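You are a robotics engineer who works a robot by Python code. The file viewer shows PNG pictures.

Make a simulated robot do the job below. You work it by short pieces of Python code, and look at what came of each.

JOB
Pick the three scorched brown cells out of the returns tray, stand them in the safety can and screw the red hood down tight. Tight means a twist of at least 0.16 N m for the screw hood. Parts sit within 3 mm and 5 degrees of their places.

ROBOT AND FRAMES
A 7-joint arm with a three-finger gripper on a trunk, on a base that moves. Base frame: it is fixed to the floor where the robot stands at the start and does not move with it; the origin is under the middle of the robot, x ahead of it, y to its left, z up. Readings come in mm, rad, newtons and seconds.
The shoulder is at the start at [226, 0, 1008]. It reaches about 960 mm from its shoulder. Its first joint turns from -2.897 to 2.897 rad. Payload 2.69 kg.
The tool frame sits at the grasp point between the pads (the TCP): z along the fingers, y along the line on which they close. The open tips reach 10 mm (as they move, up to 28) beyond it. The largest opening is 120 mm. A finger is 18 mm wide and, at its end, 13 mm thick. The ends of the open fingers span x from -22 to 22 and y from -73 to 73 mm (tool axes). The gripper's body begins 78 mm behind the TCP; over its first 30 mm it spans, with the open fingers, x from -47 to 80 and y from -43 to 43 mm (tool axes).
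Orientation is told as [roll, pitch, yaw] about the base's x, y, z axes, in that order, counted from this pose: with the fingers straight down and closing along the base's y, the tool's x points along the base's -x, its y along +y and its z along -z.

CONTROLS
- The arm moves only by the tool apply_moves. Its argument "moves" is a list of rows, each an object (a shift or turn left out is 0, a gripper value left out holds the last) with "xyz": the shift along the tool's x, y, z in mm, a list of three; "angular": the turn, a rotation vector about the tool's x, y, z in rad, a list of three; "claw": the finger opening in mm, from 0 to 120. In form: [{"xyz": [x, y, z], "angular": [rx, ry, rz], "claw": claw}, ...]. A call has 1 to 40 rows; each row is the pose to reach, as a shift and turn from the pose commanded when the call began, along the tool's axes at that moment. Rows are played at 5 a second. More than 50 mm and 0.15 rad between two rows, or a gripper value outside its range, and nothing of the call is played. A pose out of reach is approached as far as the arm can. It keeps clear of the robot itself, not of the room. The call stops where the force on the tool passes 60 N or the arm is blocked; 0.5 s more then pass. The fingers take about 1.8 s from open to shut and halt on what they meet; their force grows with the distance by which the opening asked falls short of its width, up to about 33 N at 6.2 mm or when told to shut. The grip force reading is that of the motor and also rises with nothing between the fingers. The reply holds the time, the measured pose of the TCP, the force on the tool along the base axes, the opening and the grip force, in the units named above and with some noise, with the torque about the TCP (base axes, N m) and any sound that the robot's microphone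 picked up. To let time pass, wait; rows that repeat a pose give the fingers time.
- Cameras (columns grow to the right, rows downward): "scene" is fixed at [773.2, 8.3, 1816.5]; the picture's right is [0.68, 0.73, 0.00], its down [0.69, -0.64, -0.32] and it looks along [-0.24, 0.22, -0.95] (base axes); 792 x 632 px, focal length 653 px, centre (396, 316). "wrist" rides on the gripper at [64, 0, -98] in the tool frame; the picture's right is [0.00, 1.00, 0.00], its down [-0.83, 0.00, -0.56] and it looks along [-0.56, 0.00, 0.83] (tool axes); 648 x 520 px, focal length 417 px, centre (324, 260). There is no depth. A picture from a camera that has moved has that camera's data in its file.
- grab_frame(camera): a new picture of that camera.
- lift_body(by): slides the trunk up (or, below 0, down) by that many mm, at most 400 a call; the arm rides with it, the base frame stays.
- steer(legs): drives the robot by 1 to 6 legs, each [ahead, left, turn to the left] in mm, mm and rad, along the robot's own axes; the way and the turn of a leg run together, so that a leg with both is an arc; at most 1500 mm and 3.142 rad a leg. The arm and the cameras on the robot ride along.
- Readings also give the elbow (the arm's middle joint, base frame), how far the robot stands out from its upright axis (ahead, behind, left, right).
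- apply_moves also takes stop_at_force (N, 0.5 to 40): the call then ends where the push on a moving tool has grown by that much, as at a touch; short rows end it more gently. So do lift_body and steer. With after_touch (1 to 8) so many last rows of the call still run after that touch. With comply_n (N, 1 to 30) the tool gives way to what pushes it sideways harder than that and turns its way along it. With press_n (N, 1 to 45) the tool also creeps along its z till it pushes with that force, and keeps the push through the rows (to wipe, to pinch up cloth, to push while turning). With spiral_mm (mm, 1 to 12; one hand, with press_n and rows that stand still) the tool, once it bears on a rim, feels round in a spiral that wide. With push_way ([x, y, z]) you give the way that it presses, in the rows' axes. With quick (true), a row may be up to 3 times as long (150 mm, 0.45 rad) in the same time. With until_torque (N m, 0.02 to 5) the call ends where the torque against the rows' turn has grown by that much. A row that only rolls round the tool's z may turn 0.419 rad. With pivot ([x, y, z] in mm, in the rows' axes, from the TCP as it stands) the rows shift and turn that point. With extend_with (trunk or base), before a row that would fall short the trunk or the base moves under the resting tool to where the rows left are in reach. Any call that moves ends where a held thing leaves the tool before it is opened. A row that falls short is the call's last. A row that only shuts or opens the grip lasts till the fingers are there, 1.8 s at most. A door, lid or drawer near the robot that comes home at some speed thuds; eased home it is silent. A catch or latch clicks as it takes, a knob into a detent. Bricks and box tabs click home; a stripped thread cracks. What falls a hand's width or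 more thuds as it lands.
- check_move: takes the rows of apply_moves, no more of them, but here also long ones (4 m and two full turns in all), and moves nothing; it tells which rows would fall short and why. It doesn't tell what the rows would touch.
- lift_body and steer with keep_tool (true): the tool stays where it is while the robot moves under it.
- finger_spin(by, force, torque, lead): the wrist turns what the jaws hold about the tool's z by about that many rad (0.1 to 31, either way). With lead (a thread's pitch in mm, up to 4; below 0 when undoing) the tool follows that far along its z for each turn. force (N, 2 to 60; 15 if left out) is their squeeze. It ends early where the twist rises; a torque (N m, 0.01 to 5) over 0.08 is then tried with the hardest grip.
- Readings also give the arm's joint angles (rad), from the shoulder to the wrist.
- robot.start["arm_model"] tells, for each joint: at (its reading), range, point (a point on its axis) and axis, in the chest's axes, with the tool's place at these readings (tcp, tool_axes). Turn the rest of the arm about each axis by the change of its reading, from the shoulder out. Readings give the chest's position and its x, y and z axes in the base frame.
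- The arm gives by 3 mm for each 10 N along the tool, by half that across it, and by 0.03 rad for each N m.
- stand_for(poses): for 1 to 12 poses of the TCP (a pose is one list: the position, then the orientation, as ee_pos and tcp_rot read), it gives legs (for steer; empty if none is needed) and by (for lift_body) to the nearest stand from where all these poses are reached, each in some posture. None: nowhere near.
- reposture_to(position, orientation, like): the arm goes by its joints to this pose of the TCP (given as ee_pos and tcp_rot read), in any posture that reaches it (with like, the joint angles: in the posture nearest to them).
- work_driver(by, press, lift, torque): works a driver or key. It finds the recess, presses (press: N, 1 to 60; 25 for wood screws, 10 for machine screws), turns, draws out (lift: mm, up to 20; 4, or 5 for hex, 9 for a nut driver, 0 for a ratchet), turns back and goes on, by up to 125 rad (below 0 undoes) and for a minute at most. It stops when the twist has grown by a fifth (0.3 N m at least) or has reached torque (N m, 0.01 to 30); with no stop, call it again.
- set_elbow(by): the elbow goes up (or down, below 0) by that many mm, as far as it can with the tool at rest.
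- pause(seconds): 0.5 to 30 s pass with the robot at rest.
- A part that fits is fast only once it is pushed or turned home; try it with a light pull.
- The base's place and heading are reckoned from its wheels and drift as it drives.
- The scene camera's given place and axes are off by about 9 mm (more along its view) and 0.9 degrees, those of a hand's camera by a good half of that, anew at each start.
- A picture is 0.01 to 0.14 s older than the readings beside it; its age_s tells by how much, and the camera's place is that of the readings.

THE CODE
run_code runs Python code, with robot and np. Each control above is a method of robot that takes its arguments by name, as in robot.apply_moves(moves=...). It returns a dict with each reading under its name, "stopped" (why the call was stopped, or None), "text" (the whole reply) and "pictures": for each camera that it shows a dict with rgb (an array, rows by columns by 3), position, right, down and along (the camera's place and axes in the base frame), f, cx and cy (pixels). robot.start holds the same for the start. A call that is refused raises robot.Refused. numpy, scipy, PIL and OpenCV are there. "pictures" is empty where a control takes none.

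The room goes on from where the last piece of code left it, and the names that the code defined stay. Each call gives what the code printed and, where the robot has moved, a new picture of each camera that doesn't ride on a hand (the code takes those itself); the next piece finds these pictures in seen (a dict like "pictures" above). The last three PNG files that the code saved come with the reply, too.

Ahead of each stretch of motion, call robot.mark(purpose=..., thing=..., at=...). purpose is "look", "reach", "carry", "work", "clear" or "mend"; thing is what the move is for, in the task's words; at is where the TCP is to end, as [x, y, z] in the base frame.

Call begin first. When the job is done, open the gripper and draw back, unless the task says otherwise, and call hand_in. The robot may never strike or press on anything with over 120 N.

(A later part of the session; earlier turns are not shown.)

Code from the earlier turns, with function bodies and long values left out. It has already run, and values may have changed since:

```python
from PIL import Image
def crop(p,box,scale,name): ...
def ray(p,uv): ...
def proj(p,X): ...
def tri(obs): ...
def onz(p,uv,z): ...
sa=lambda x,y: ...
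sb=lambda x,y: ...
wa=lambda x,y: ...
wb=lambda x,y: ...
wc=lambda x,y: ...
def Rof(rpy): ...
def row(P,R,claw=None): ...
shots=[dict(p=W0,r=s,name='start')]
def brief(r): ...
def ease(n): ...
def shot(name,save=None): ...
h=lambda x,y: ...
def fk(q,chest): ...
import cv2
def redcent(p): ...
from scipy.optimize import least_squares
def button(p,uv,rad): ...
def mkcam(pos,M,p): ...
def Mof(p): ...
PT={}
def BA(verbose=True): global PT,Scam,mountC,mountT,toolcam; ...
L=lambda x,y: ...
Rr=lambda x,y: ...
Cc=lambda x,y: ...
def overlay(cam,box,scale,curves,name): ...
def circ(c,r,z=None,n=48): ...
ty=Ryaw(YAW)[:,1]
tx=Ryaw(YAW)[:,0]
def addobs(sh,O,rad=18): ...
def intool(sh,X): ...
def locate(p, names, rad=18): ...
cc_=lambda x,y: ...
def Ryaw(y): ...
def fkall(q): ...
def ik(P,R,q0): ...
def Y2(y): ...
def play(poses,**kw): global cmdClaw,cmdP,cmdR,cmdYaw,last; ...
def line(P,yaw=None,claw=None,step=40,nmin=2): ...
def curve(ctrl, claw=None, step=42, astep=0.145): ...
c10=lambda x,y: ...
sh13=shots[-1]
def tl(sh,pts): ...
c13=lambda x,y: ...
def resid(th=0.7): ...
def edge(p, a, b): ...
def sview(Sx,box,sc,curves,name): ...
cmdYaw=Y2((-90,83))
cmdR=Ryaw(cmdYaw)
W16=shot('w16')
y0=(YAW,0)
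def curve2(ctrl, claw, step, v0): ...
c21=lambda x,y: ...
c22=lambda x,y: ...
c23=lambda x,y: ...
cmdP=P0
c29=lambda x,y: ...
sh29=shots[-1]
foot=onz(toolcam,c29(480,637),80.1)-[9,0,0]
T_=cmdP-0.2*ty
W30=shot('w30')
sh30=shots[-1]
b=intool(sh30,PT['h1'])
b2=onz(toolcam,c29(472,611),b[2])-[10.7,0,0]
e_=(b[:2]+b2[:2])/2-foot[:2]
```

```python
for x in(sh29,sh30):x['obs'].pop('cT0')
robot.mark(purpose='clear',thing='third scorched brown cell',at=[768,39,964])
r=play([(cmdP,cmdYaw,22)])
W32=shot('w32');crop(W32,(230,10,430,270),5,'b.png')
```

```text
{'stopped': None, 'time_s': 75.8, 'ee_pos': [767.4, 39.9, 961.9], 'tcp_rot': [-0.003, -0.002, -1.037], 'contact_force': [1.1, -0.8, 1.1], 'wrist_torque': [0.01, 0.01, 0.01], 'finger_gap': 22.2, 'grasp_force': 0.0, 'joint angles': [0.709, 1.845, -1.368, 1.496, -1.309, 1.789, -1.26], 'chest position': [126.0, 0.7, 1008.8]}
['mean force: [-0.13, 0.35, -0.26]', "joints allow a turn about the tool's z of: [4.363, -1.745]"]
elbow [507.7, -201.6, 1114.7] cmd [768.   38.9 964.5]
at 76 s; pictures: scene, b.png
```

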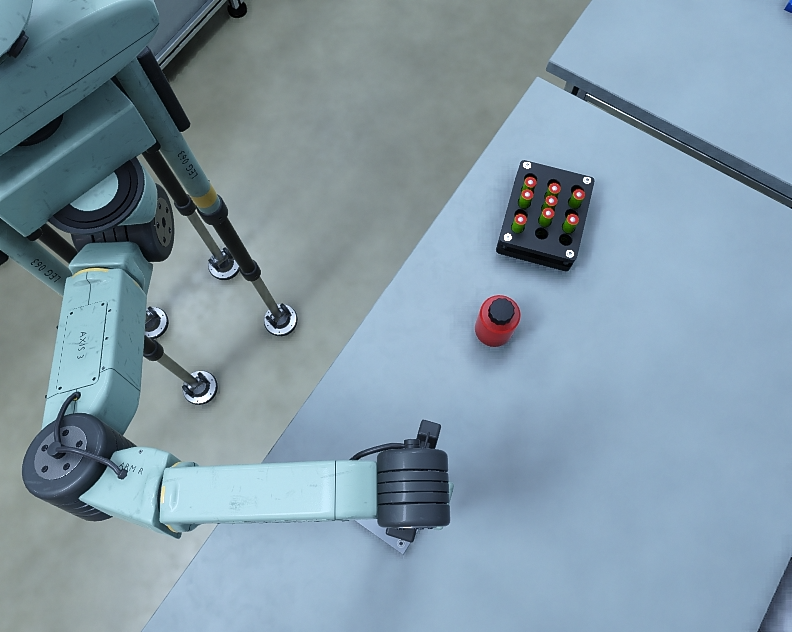

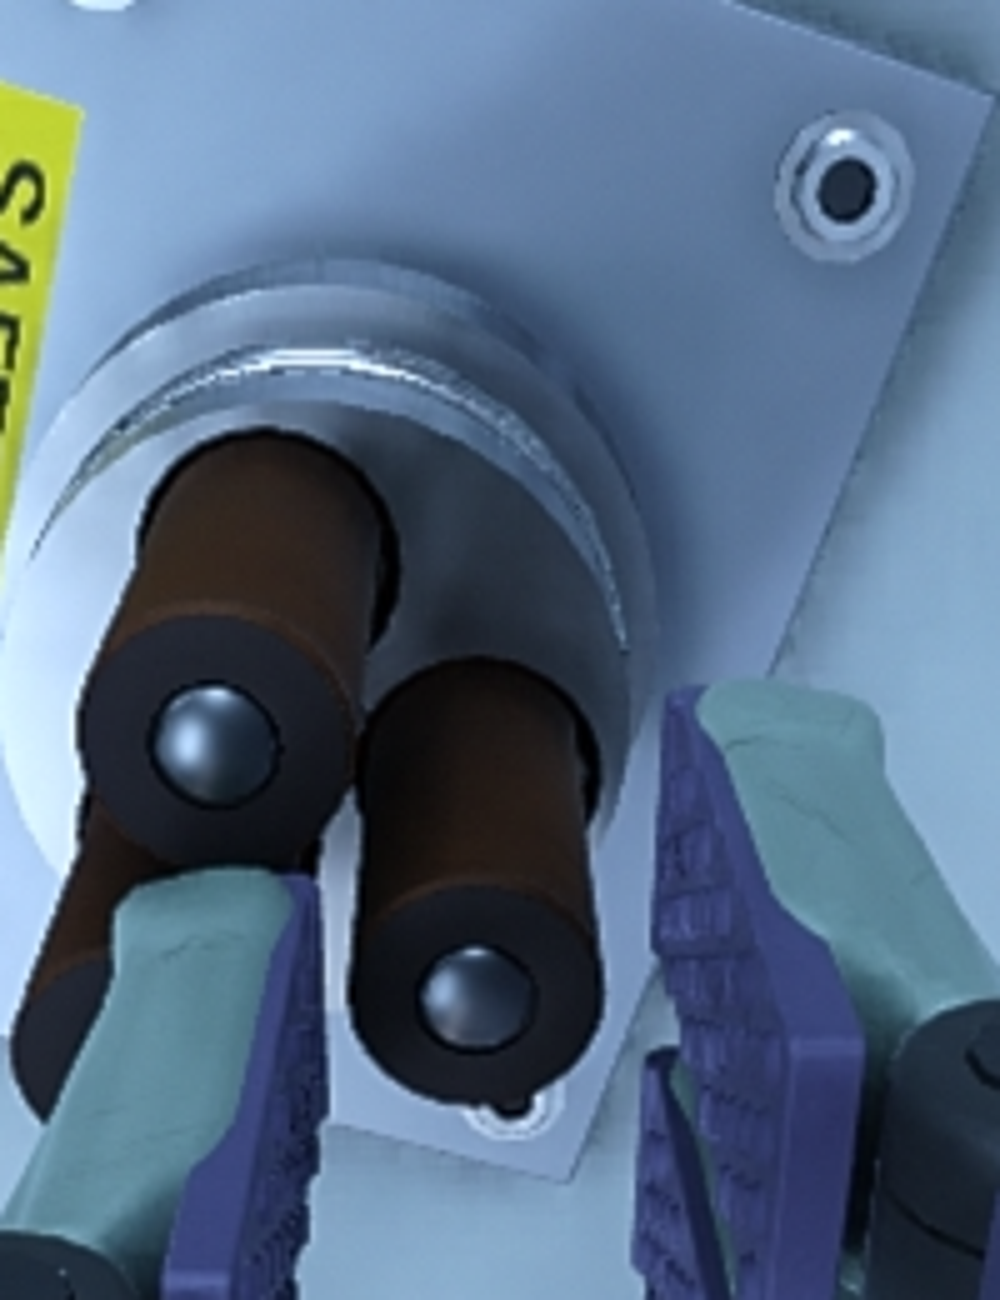

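```python
BA(False)
cc=(PT['h0']+PT['h1']+PT['h2'])/3;print(cc,PT['knob'])
def unwrap(cam,c,rad,a0,a1,z0,z1,sc=20):
    A=np.radians(np.arange(a0,a1,np.degrees(1/sc/rad)));Z=np.arange(z1,z0,-1/sc);AA,ZZ=np.meshgrid(A,Z)
    uv=proj(cam,np.stack([c[0]+rad*np.cos(AA),c[1]+rad*np.sin(AA),ZZ],-1))
    im=cv2.remap(cam['rgb'],(uv[...,0]-.5).astype('float32'),(uv[...,1]-.5).astype('float32'),cv2.INTER_CUBIC)
    for z in range(int(z0)+1,int(z1)+1):
        y=int((z1-z)*sc);cv2.line(im,(0,y),(25 if z%5==0 else 10,y),(255,0,0),1)
        if z%5==0:cv2.putText(im,str(z),(28,y+5),0,0.5,(255,0,0))
    return im
sh15=[x for x in shots if x['name']=='w15'][0]
c16=dict(sh15['cam'])
Image.fromarray(unwrap(sh13['cam'],cc,26.7,-150,-30,858,897)).save('a.png')
Image.fromarray(unwrap(sh15['cam'],cc,26.7,-150,-30,858,897)).save('b.png')
o,d=ray(sh13['cam'],c13(520,1046));t=(cc[1]-30-o[1])/d[1];print('shoulder',o+d*t)
o,d=ray(sh13['cam'],c13(520,1160));t=(cc[1]-30-o[1])/d[1];print('plate',o+d*t)
crop(W16,(265,270,385,380),9,'c.png')
```

```text
[753.84288881  36.16784442 893.78231312] [663.37095669 319.26477237 939.59656585]
shoulder [754.03705368   6.16784442 867.72323402]
plate [754.36239553   6.16784442 853.18685542]
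at 76 s; pictures: a.png, b.png, c.png
```

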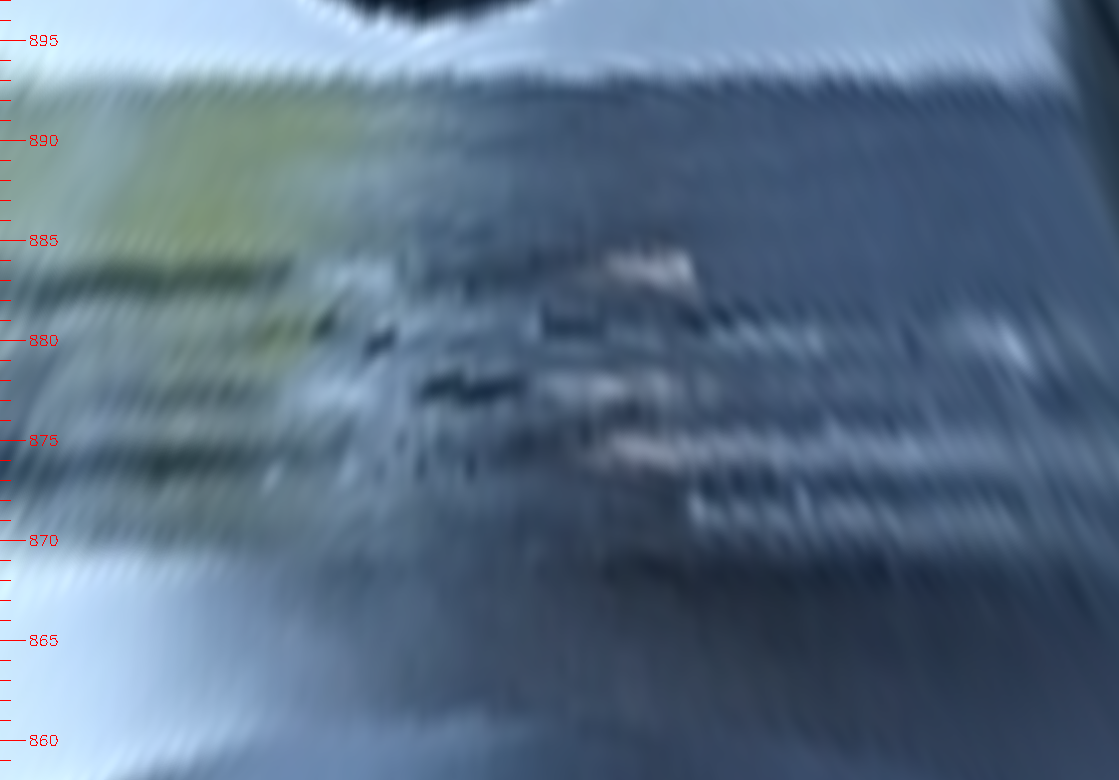

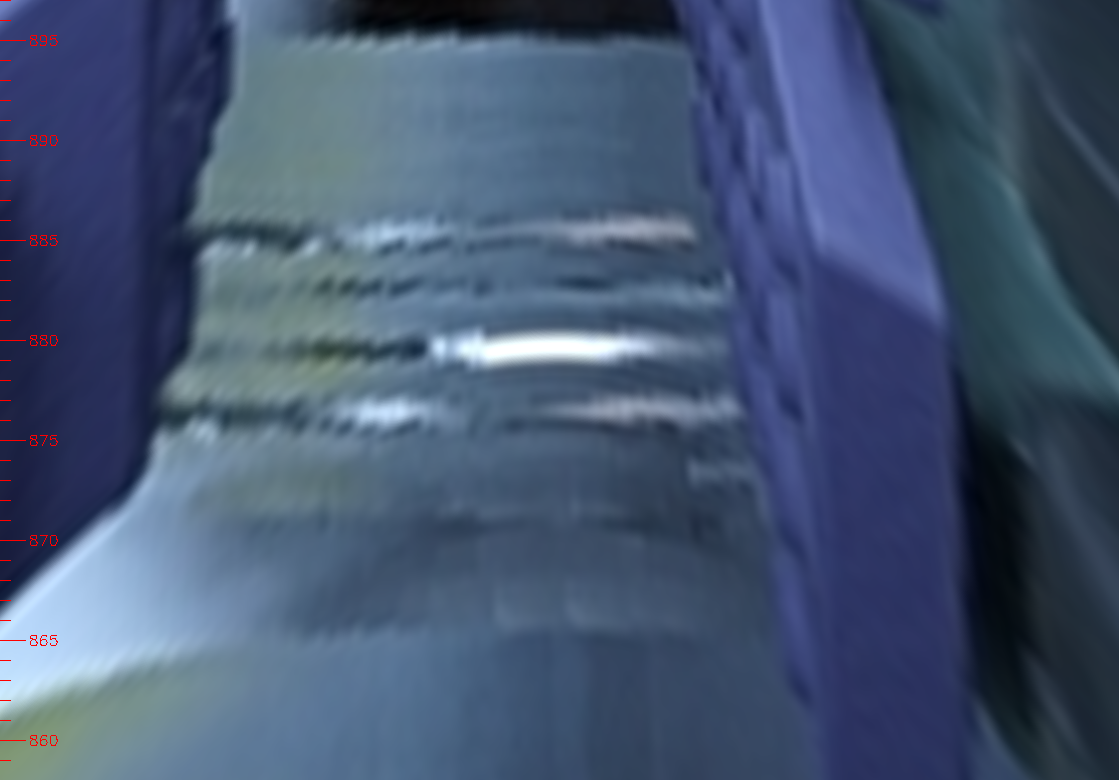

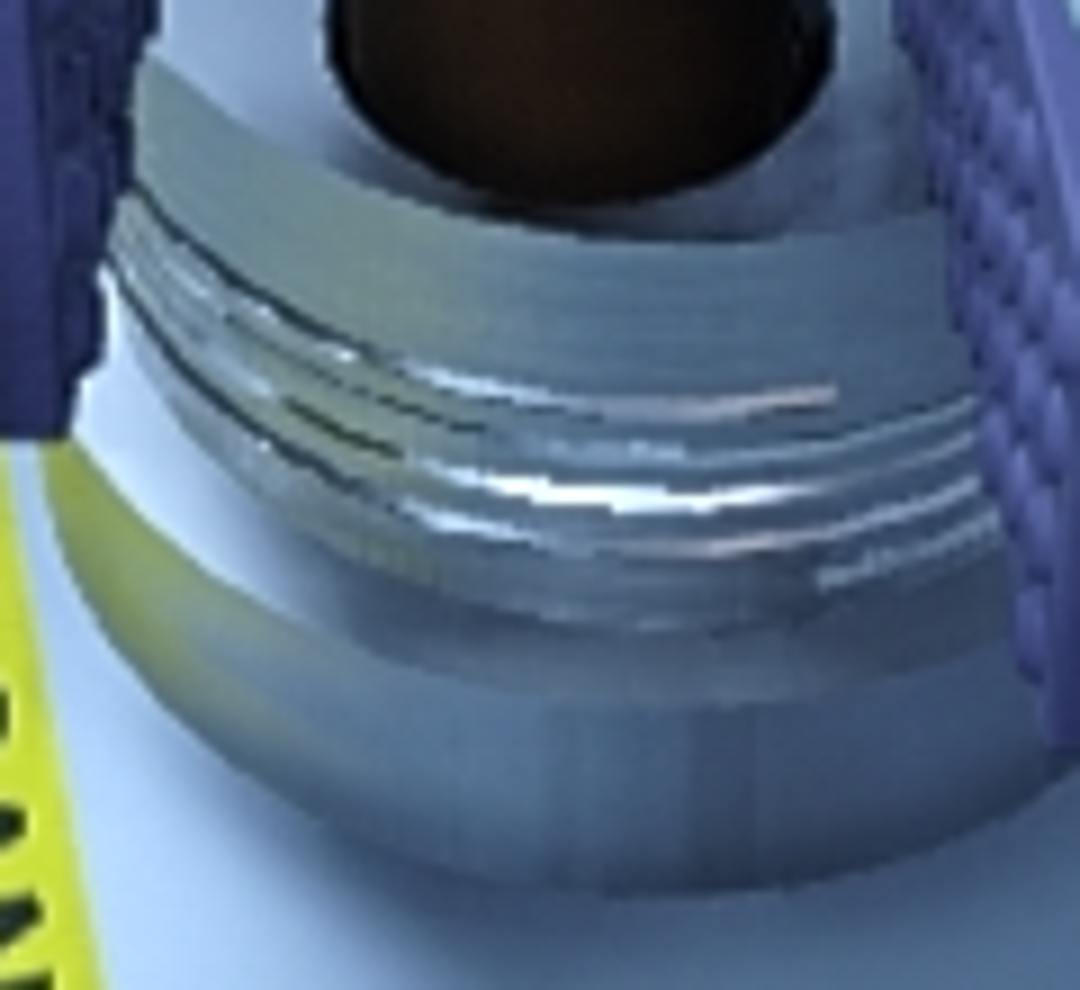

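```python
K=PT['knob'].copy();P0=cmdP.copy();y1=(-25,0)
robot.mark(purpose='reach',thing='red hood',at=[K[0],K[1],952.5])
pp=curve([([P0[0],P0[1],1005],y0),([K[0]+20,K[1]-55,1020],(-32,0)),([K[0],K[1],1005],y1),([K[0],K[1],985],y1)],claw=lambda u:22 if u<0.06 else 50,step=40)
r=play(pp)
W33=shot('w33','a.png')
```

```text
{'stopped': None, 'time_s': 78.8, 'ee_pos': [664.3, 319.9, 983.0], 'tcp_rot': [-0.001, -0.001, -0.433], 'contact_force': [0.0, 0.9, -0.8], 'wrist_torque': [0.04, 0.0, -0.02], 'finger_gap': 49.8, 'grasp_force': 0.0, 'joint angles': [0.152, 1.899, -1.379, 1.468, -1.257, 1.787, -1.326], 'chest position': [126.0, 0.7, 1008.8]}
["joints allow a turn about the tool's z of: [4.363, -1.571]"]
elbow [566.5, -17.7, 1130.2] cmd [663.4 319.3 985. ]
at 79 s; pictures: scene, a.png
```

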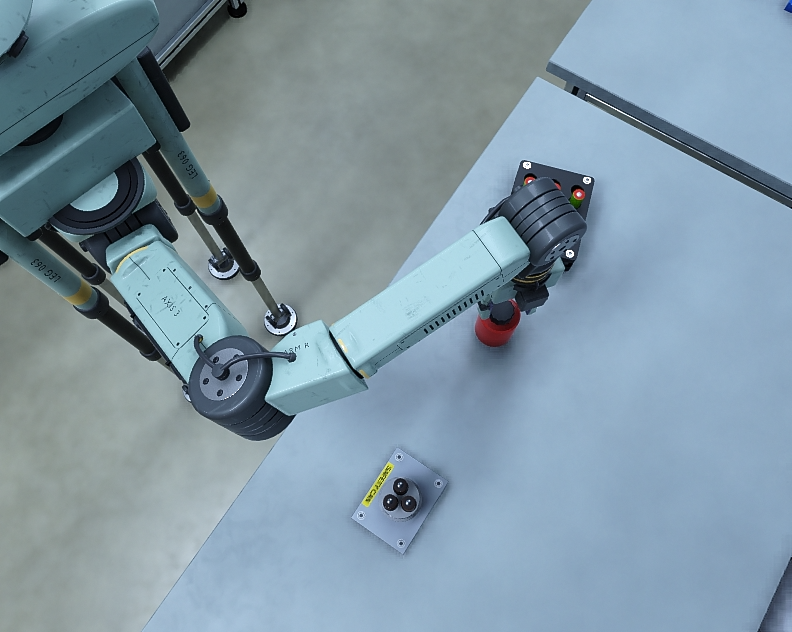

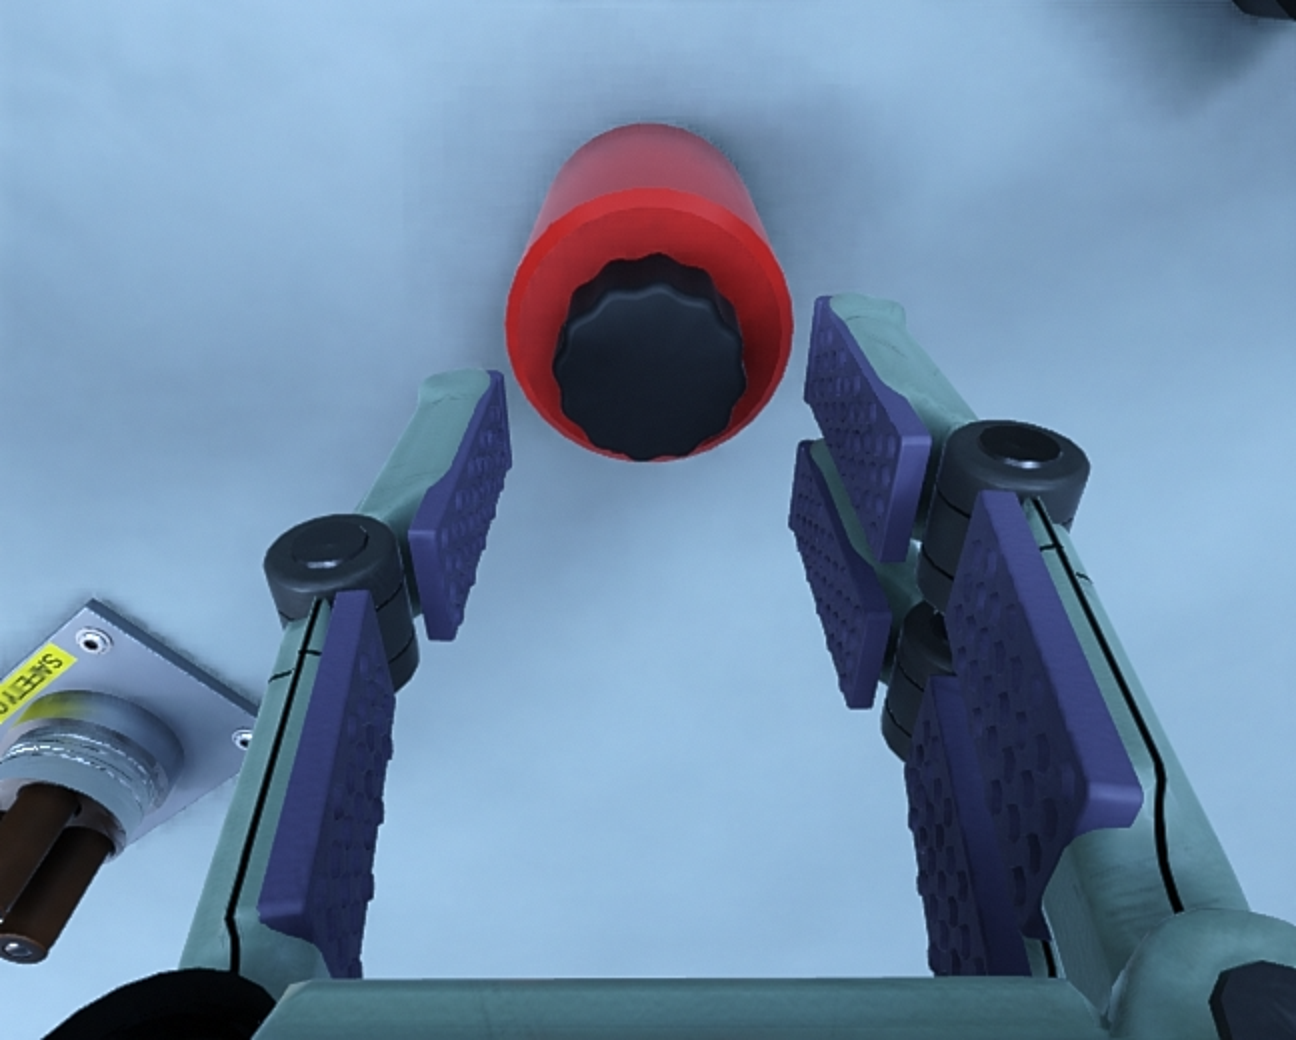

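```python
sh33=shots[-1]
addobs(sh33,{'cs0':h(93,641),'knob':h(650.5,379)});BA(False)
kt=intool(sh33,PT['knob']);print(PT['knob'],kt)
def fitcirc(cam,c,rad,a0,a1,n=30,w=2.0,fixr=False):
    c=np.array(c,float);pts=[]
    for a in np.radians(np.linspace(a0,a1,n)):
        u=np.array([np.cos(a),np.sin(a),0]);pts.append(onz(cam,edge(cam,proj(cam,c+(rad-w)*u),proj(cam,c+(rad+w)*u)),c[2])[:2])
    pts=np.array(pts)
    f=least_squares(lambda v:np.linalg.norm(pts-v[:2],axis=1)-(rad if fixr else v[2]),np.r_[c[:2],rad],loss='soft_l1',f_scale=0.2)
    return f.x.round(2),round(float(np.median(np.abs(f.fun))),2)
tc=dict(toolcam);tc['rgb']=W33['rgb']
print('shoulder outer',fitcirc(tc,[kt[0],kt[1],kt[2]+19],29.6,60,300))
print('shoulder inner',fitcirc(tc,[kt[0],kt[1],kt[2]+16.5],27.3,-100,100,w=1.2))
print('foot',fitcirc(tc,[kt[0],kt[1],kt[2]+89.5],29.6,-55,55,fixr=True))
overlay(tc,(235,45,415,245),5,[circ(kt,18.3),circ(kt,29.6,kt[2]+19),circ(kt,27.3,kt[2]+16.5),circ(kt,29.6,kt[2]+89.5)],'a.png')
```

```text
[663.47460279 319.12249615 939.59361989] [ 0.52 -0.71 43.68]
shoulder outer (array([ 0.78, -0.77, 29.53]), 0.04)
shoulder inner (array([ 0.57, -0.86, 26.92]), 0.05)
foot (array([ 0.92, -0.66, 29.6 ]), 0.06)
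at 79 s; pictures: a.png
```

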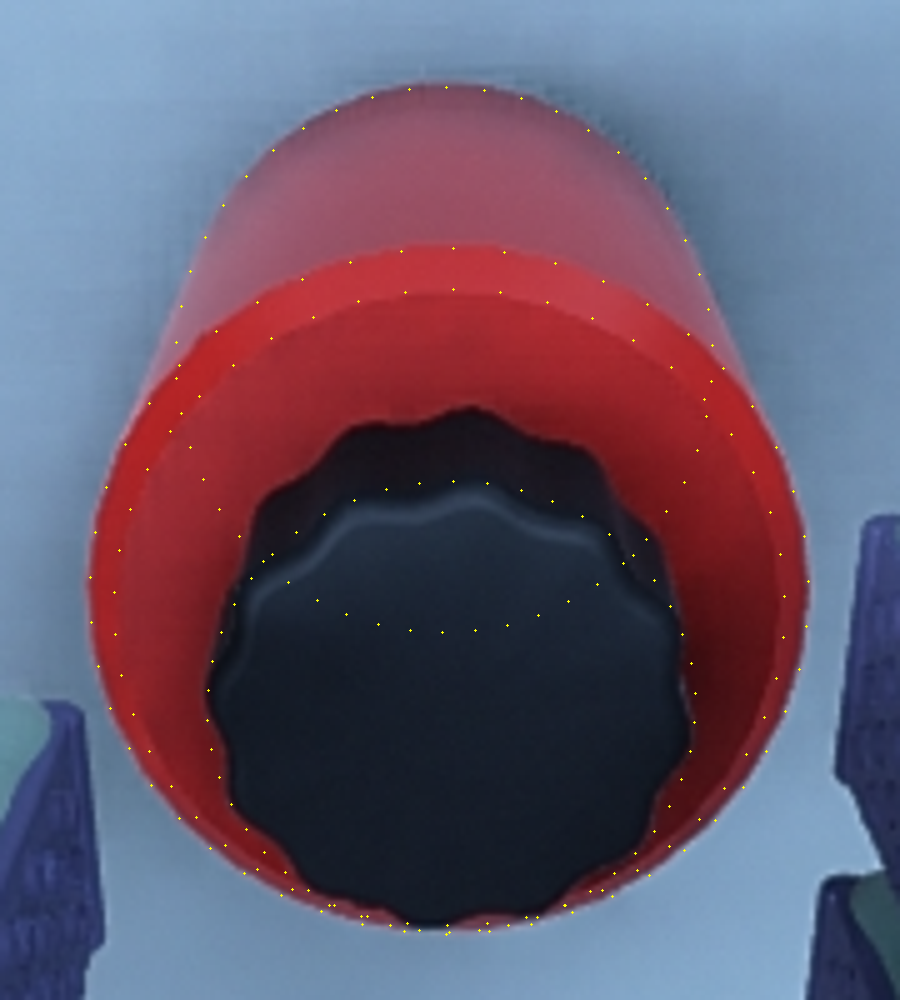

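```python
T_=cmdP+cmdR@[0.3,-0.4,0];T_[2]=954.2
r=play(line(T_,claw=44,step=12),stop_at_force=4)
W34=shot('w34');crop(W34,(215,45,435,295),4,'a.png')
if not r['stopped']:
    r=play([(cmdP,cmdYaw,0)])
    W35=shot('w35');crop(W35,(215,45,435,295),4,'b.png')
    tc['rgb']=W35['rgb'];zk=r['ee_pos'][2]-939.6
    print(zk,'shoulder',fitcirc(tc,[0,0,zk+16.5],26.9,-70,40,w=1.2,fixr=True),'foot',fitcirc(tc,[0,0,zk+89.5],29.6,-55,55,fixr=True))
```

```text
{'stopped': None, 'time_s': 80.5, 'ee_pos': [662.5, 320.5, 953.2], 'tcp_rot': [-0.001, -0.001, -0.433], 'contact_force': [0.8, -0.3, -0.4], 'wrist_torque': [0.04, 0.03, -0.03], 'finger_gap': 44.0, 'grasp_force': 0.0, 'joint angles': [0.164, 1.862, -1.407, 1.518, -1.286, 1.745, -1.306], 'chest position': [126.0, 0.7, 1008.8]}
["joints allow a turn about the tool's z of: [4.363, -1.745]"]
elbow [570.5, -22.4, 1119.3] cmd [662.9 319.  954.2]
{'stopped': None, 'time_s': 81.2, 'ee_pos': [662.5, 320.3, 953.1], 'tcp_rot': [-0.001, -0.001, -0.433], 'contact_force': [-0.5, -0.2, -0.1], 'wrist_torque': [0.02, 0.03, -0.02], 'finger_gap': 35.1, 'grasp_force': 27.8, 'joint angles': [0.166, 1.862, -1.407, 1.518, -1.286, 1.745, -1.306], 'chest position': [126.0, 0.7, 1008.8]}
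['mean force: [-0.12, -0.09, 0.29]', "joints allow a turn about the tool's z of: [4.363, -1.745]"]
elbow [570.5, -22.4, 1119.3] cmd [662.9 319.  954.2]
13.5 shoulder (array([-0.92,  0.15, 26.9 ]), 0.05) foot (array([-0.68, -0.03, 29.6 ]), 0.07)
at 81 s; pictures: scene, a.png, b.png
```

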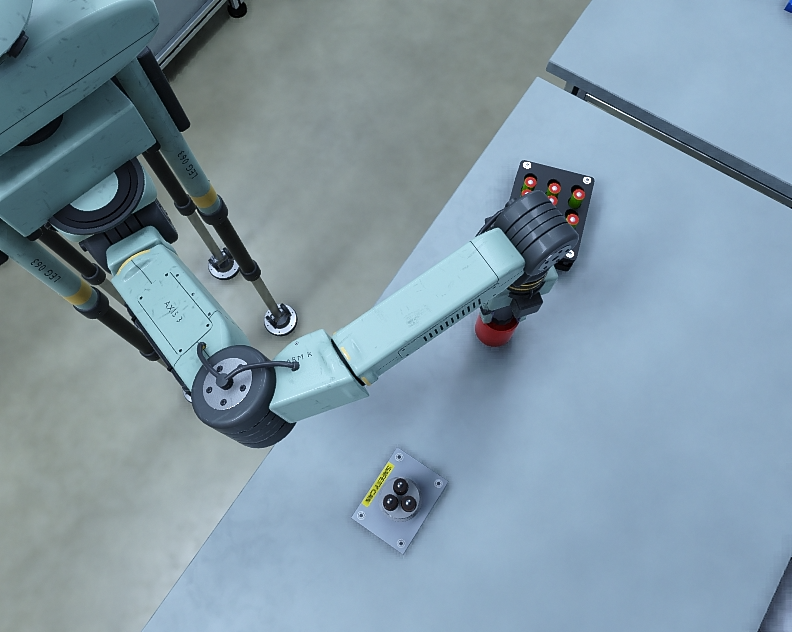

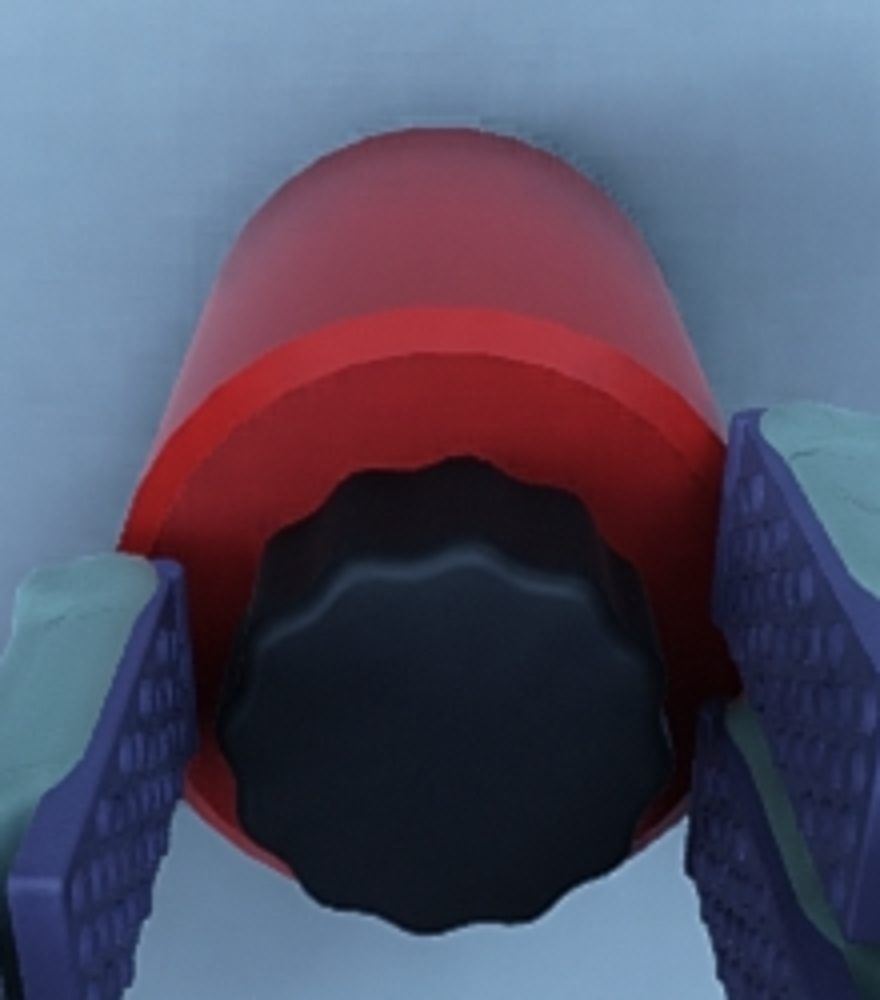

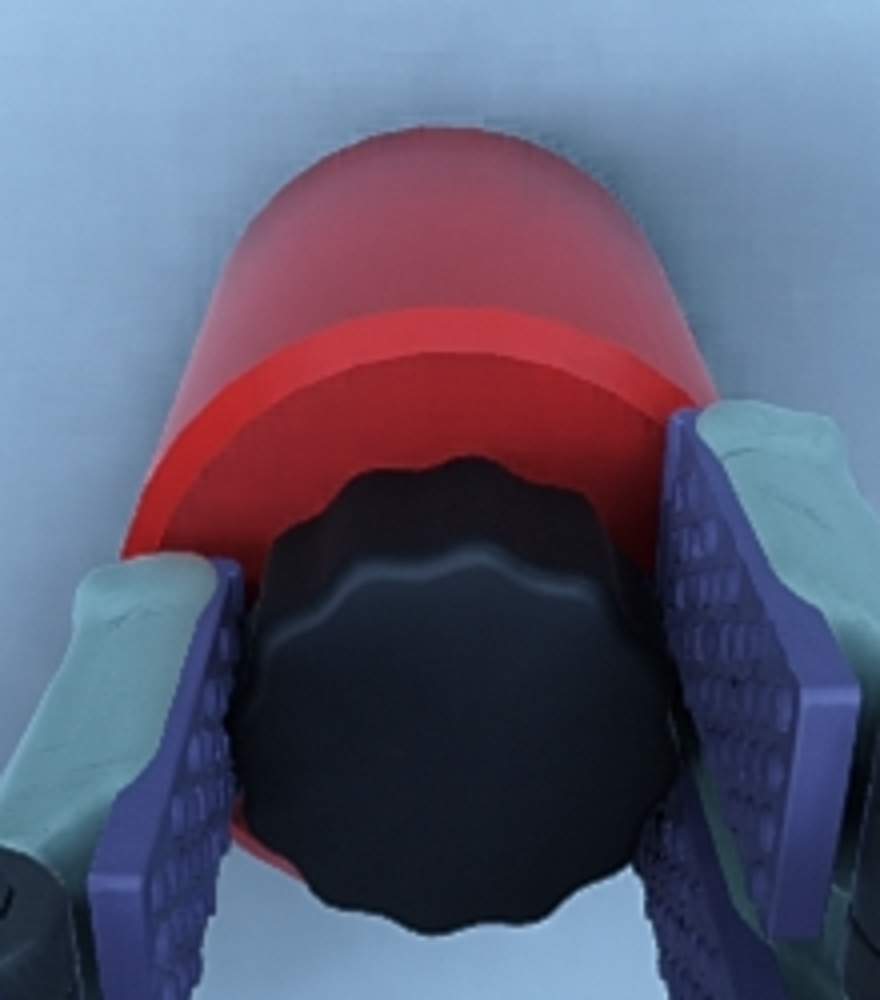

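```python
cc=(PT['h0']+PT['h1']+PT['h2'])/3;y2=(10,0);P0=cmdP.copy()
H=cc-Ryaw(y2)@[-0.8,0,0];print(cc,H)
robot.mark(purpose='carry',thing='red hood',at=[H[0],H[1],982])
pp=curve2([([P0[0],P0[1],1000],y1),([685,250,1068],(-17,0)),([H[0]-12,H[1]+40,1072],(7,0)),([H[0],H[1],1055],y2)],0,25,0)
ck=robot.check_move(moves=[row(P,Ryaw(y)) for P,y,c in pp])['text'];print(len(pp),ck)
if ck.startswith('every') and len(pp)<=40:
    r=play(pp)
    W36=shot('w36','a.png')
    tc['rgb']=W36['rgb']
    print('shoulder',fitcirc(tc,[0,0,zk+16.5],26.9,-70,40,w=1.5,fixr=True),'foot',fitcirc(tc,[0,0,zk+89.5],29.6,-55,55,fixr=True))
```

```text
[753.85891181  36.16167821 893.57815148] [753.0710656   36.02275967 893.57815148]
22 every row is in reach
{'stopped': None, 'time_s': 86.0, 'ee_pos': [752.9, 36.4, 1053.2], 'tcp_rot': [0.0, 0.003, 0.177], 'contact_force': [-0.1, 0.8, -1.5], 'wrist_torque': [0.03, 0.0, 0.03], 'finger_gap': 35.1, 'grasp_force': 32.6, 'joint angles': [0.688, 1.951, -1.257, 1.384, -1.23, 1.932, -2.501], 'chest position': [126.1, 0.7, 1008.4]}
["joints allow a turn about the tool's z of: [5.585, -0.524]"]
elbow [502.0, -185.1, 1150.6] cmd [ 753.1   36.  1055. ]
shoulder (array([-0.97,  0.04, 26.9 ]), 0.05) foot (array([-0.6 , -0.17, 29.6 ]), 0.06)
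at 86 s; pictures: scene, a.png
```

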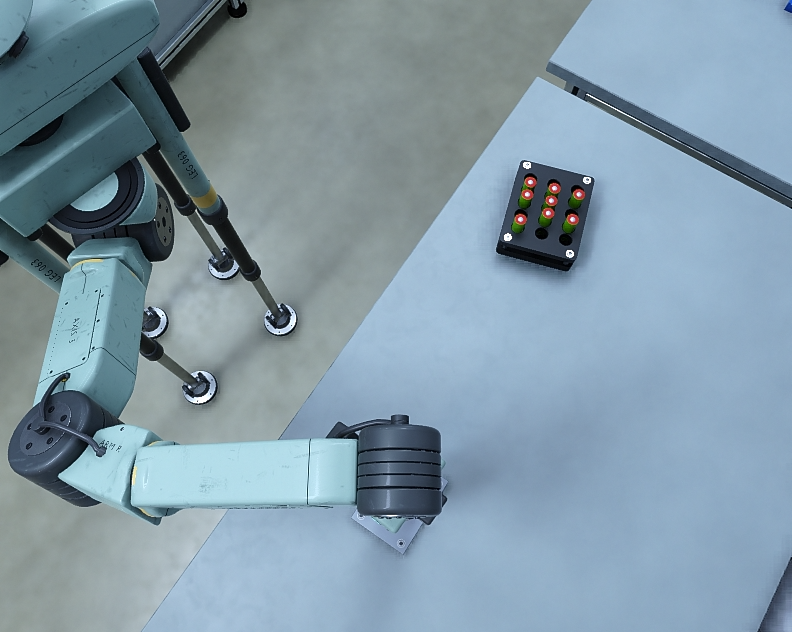

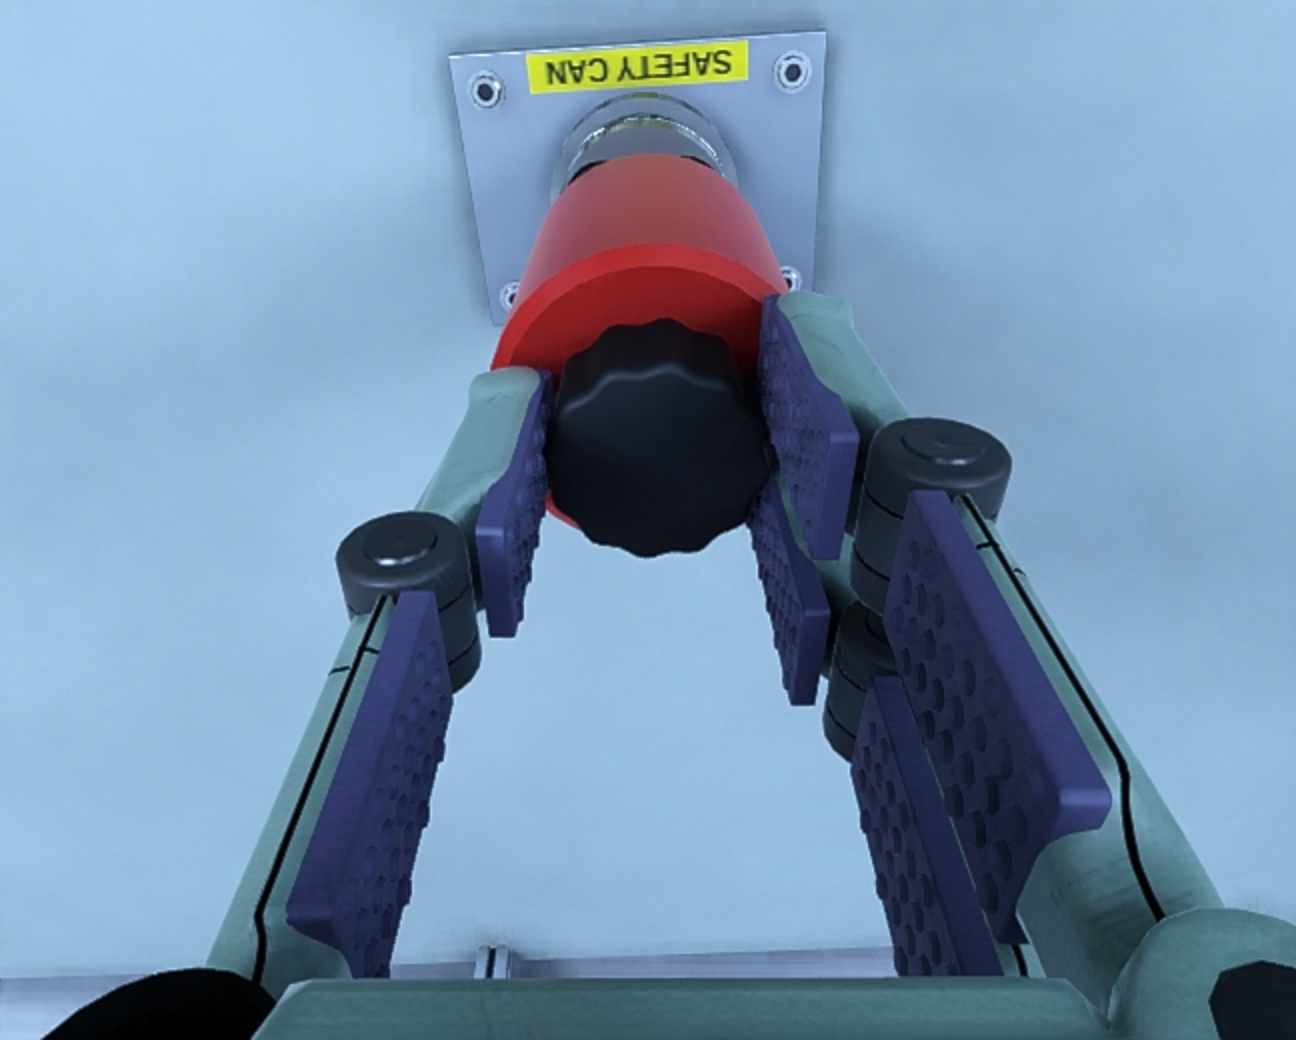

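```python
sh36=shots[-1];addobs(sh36,{'cs0':h(792,73),'cs2':h(485,92)});BA(False)
cc=(PT['h0']+PT['h1']+PT['h2'])/3;b=intool(sh36,cc);print(cc,b,sh36['P'])
hf=np.array([-0.7,-0.1,103]);e_=b-hf;print(e_)
if np.linalg.norm(e_[:2])<3:
    T_=cmdP+cmdR@[0.8*e_[0],0.8*e_[1],0];T_[2]=1002.5
    r=play(line(T_,claw=0,step=12),stop_at_force=3)
    W37=shot('w37');crop(W37,(195,5,445,155),5,'a.png')
```

```text
[753.88241098  36.03418659 893.6272845 ] [ -1.24  -1.15 159.51] [ 752.91385392   36.75518929 1053.13704962]
[-0.54 -1.05 56.51]
{'stopped': None, 'time_s': 88.8, 'ee_pos': [754.3, 36.3, 1002.2], 'tcp_rot': [0.0, 0.003, 0.177], 'contact_force': [-0.1, 0.4, -1.2], 'wrist_torque': [0.01, 0.02, 0.01], 'finger_gap': 35.1, 'grasp_force': 32.7, 'joint angles': [0.721, 1.876, -1.297, 1.489, -1.274, 1.859, -2.468], 'chest position': [126.0, 0.7, 1008.4]}
["joints allow a turn about the tool's z of: [5.585, -0.524]"]
elbow [504.6, -199.0, 1123.3] cmd [ 753.6   35.3 1002.5]
at 89 s; pictures: scene, a.png
```

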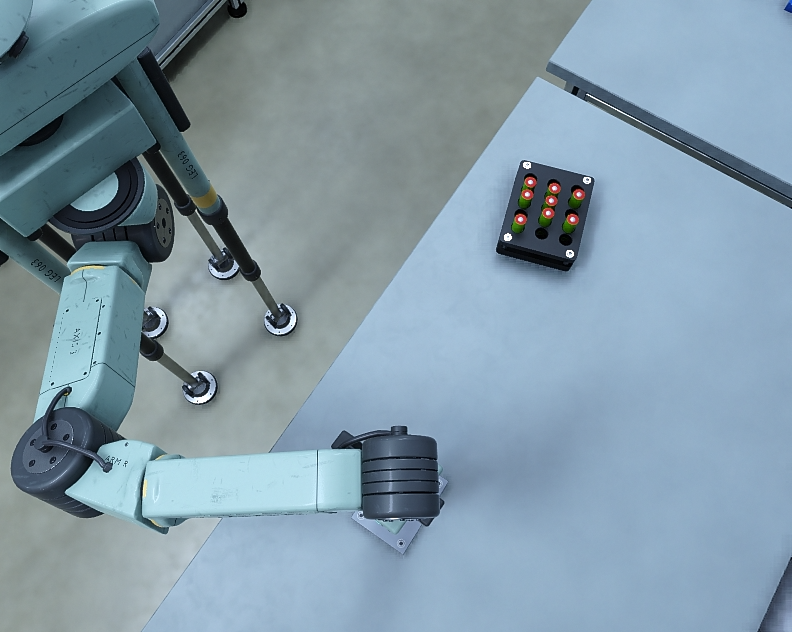

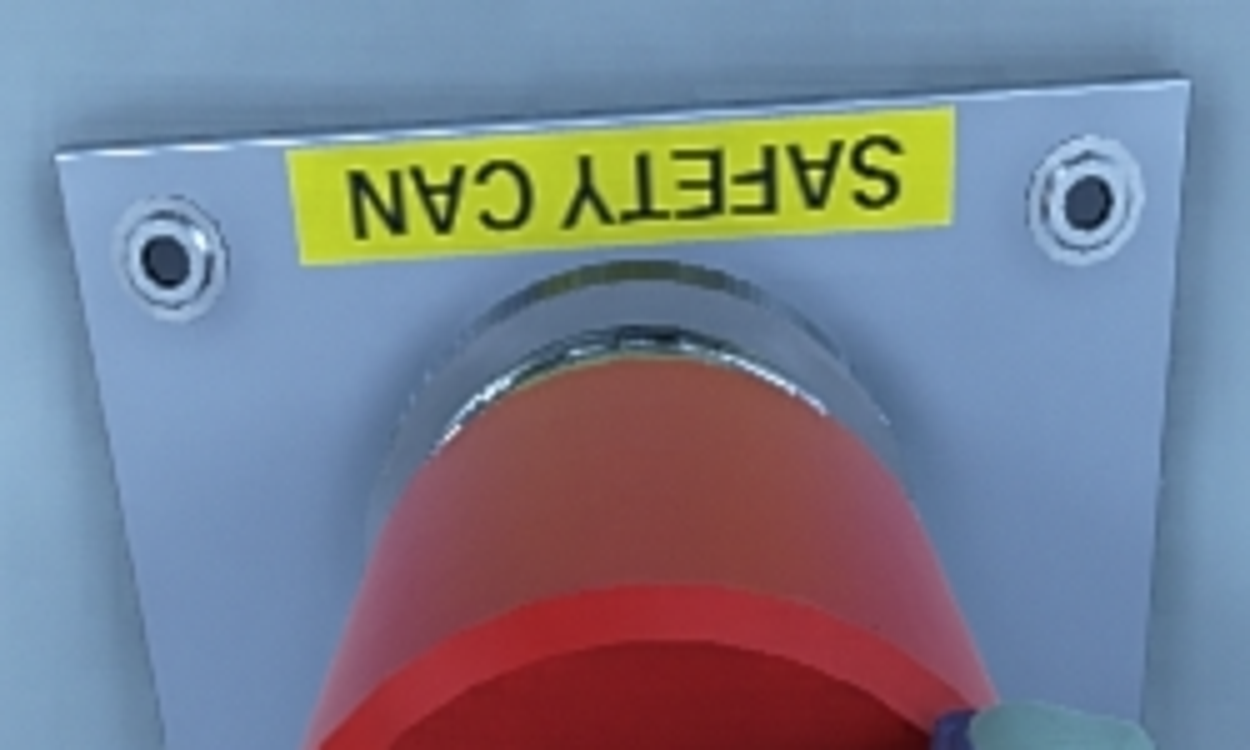

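```python
c37=lambda x,y:(195+x/5,5+y/5)
sh37=shots[-1];addobs(sh37,{'cs0':c37(1089,202),'cs2':c37(167,260)});BA(False)
cc=(PT['h0']+PT['h1']+PT['h2'])/3;b=intool(sh37,cc);e_=b-hf;print(cc,b,e_)
tc=dict(toolcam);tc['rgb']=W37['rgb'];print('flange',fitcirc(tc,[b[0],b[1],b[2]+24],30.5,-35,35,w=0.9))
if np.linalg.norm(e_[:2])<2:
    P0=cmdP+cmdR@[0.9*e_[0],0.9*e_[1],0]
    r=play([(P0+[0,0,-d],y2,0) for d in np.arange(1.5,31,2.0)],stop_at_force=4)
    if r['stopped']:
        cmdP=np.r_[P0[:2],r['ee_pos'][2]];cmdR=Ryaw(y2);cmdYaw=Y2(y2)
    W38=shot('w38');crop(W38,(195,5,445,155),5,'a.png');print('foot z',r['ee_pos'][2]-103)
```

```text
[753.90284946  35.97316209 893.76375296] [  0.04  -0.45 108.22] [ 0.74 -0.35  5.22]
flange (array([ 0.34, -0.68, 30.47]), 0.06)
{'stopped': "stopped in row 11: the force on the tool changed by as much as was asked; the commanded pose now lies on the row's line, as far along as the tool got", 'time_s': 91.6, 'ee_pos': [753.0, 35.6, 981.6], 'tcp_rot': [-0.002, 0.003, 0.177], 'contact_force': [-1.1, -0.8, 0.7], 'wrist_torque': [-0.01, 0.03, 0.01], 'finger_gap': 35.1, 'grasp_force': 32.7, 'joint angles': [0.735, 1.85, -1.314, 1.525, -1.292, 1.834, -2.456], 'chest position': [126.0, 0.7, 1008.4]}
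["joints allow a turn about the tool's z of: [5.585, -0.524]", "stopped in row 11: the force on the tool changed by as much as was asked; the commanded pose now lies on the row's line, as far along as the tool got"]
elbow [504.2, -202.0, 1114.2] cmd [753.   35.6 981.6]
foot z 878.6
at 92 s; pictures: scene, a.png
```

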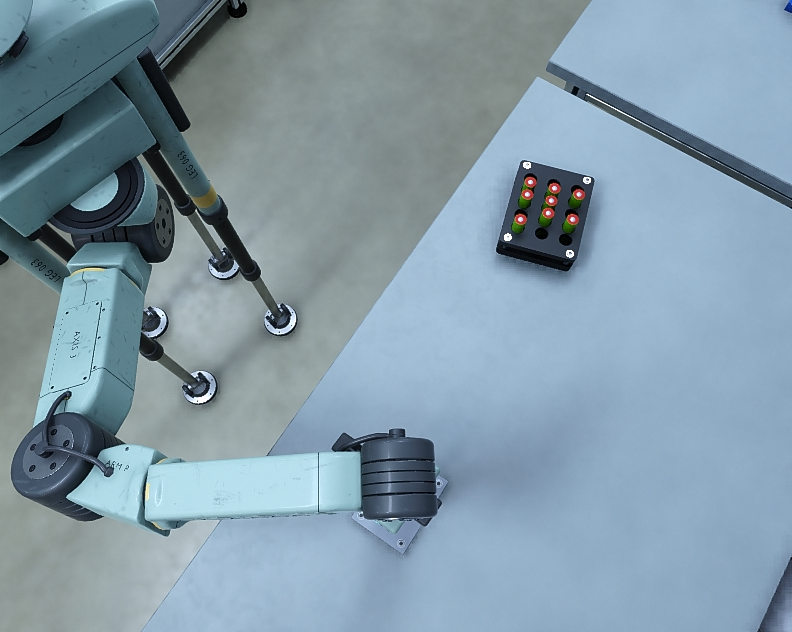

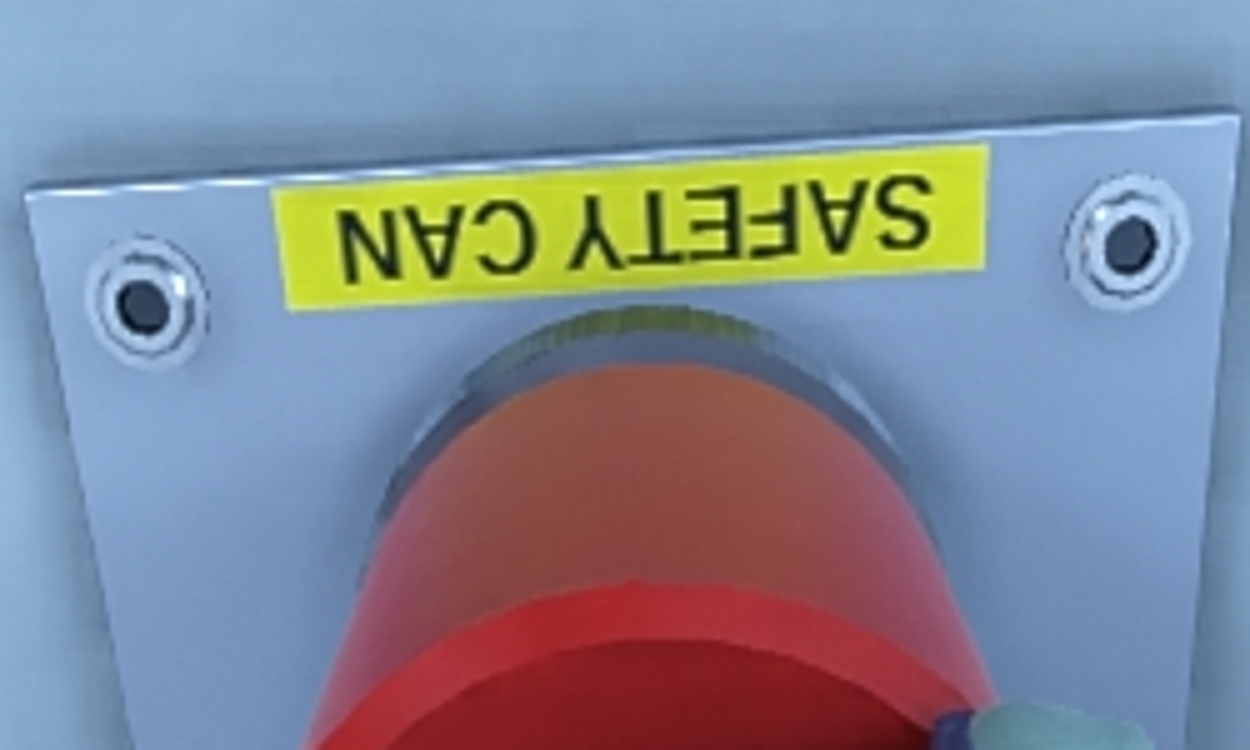

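```python
robot.mark(purpose='work',thing='red hood',at=[753.8,36,973])
ang=5.2*ease(22)
rows=[{'angular':[0,0,float(a)],'claw':0} for a in ang]
print(np.diff(ang).max(),robot.check_move(moves=rows)['text'])
try:
    r=robot.apply_moves(moves=rows,pivot=[-0.8,0,0],press_n=4,until_torque=0.2)
    last=r;brief(r)
    W39=shot('w39','a.png')
except robot.Refused as ex:print('refused',ex)
```

```text
0.33766233766233844 every row is in reach
{'stopped': None, 'time_s': 96.3, 'ee_pos': [753.7, 34.5, 980.5], 'tcp_rot': [-0.003, 0.001, 1.255], 'contact_force': [-2.0, -2.8, 2.5], 'wrist_torque': [-0.02, 0.05, 0.04], 'finger_gap': 35.1, 'grasp_force': 33.2, 'joint angles': [0.77, 2.182, -1.656, 1.532, -0.96, 1.522, 2.608], 'chest position': [125.7, 0.6, 1008.5]}
["joints allow a turn about the tool's z of: [0.349, -5.76]"]
at 96 s; pictures: scene, a.png
```

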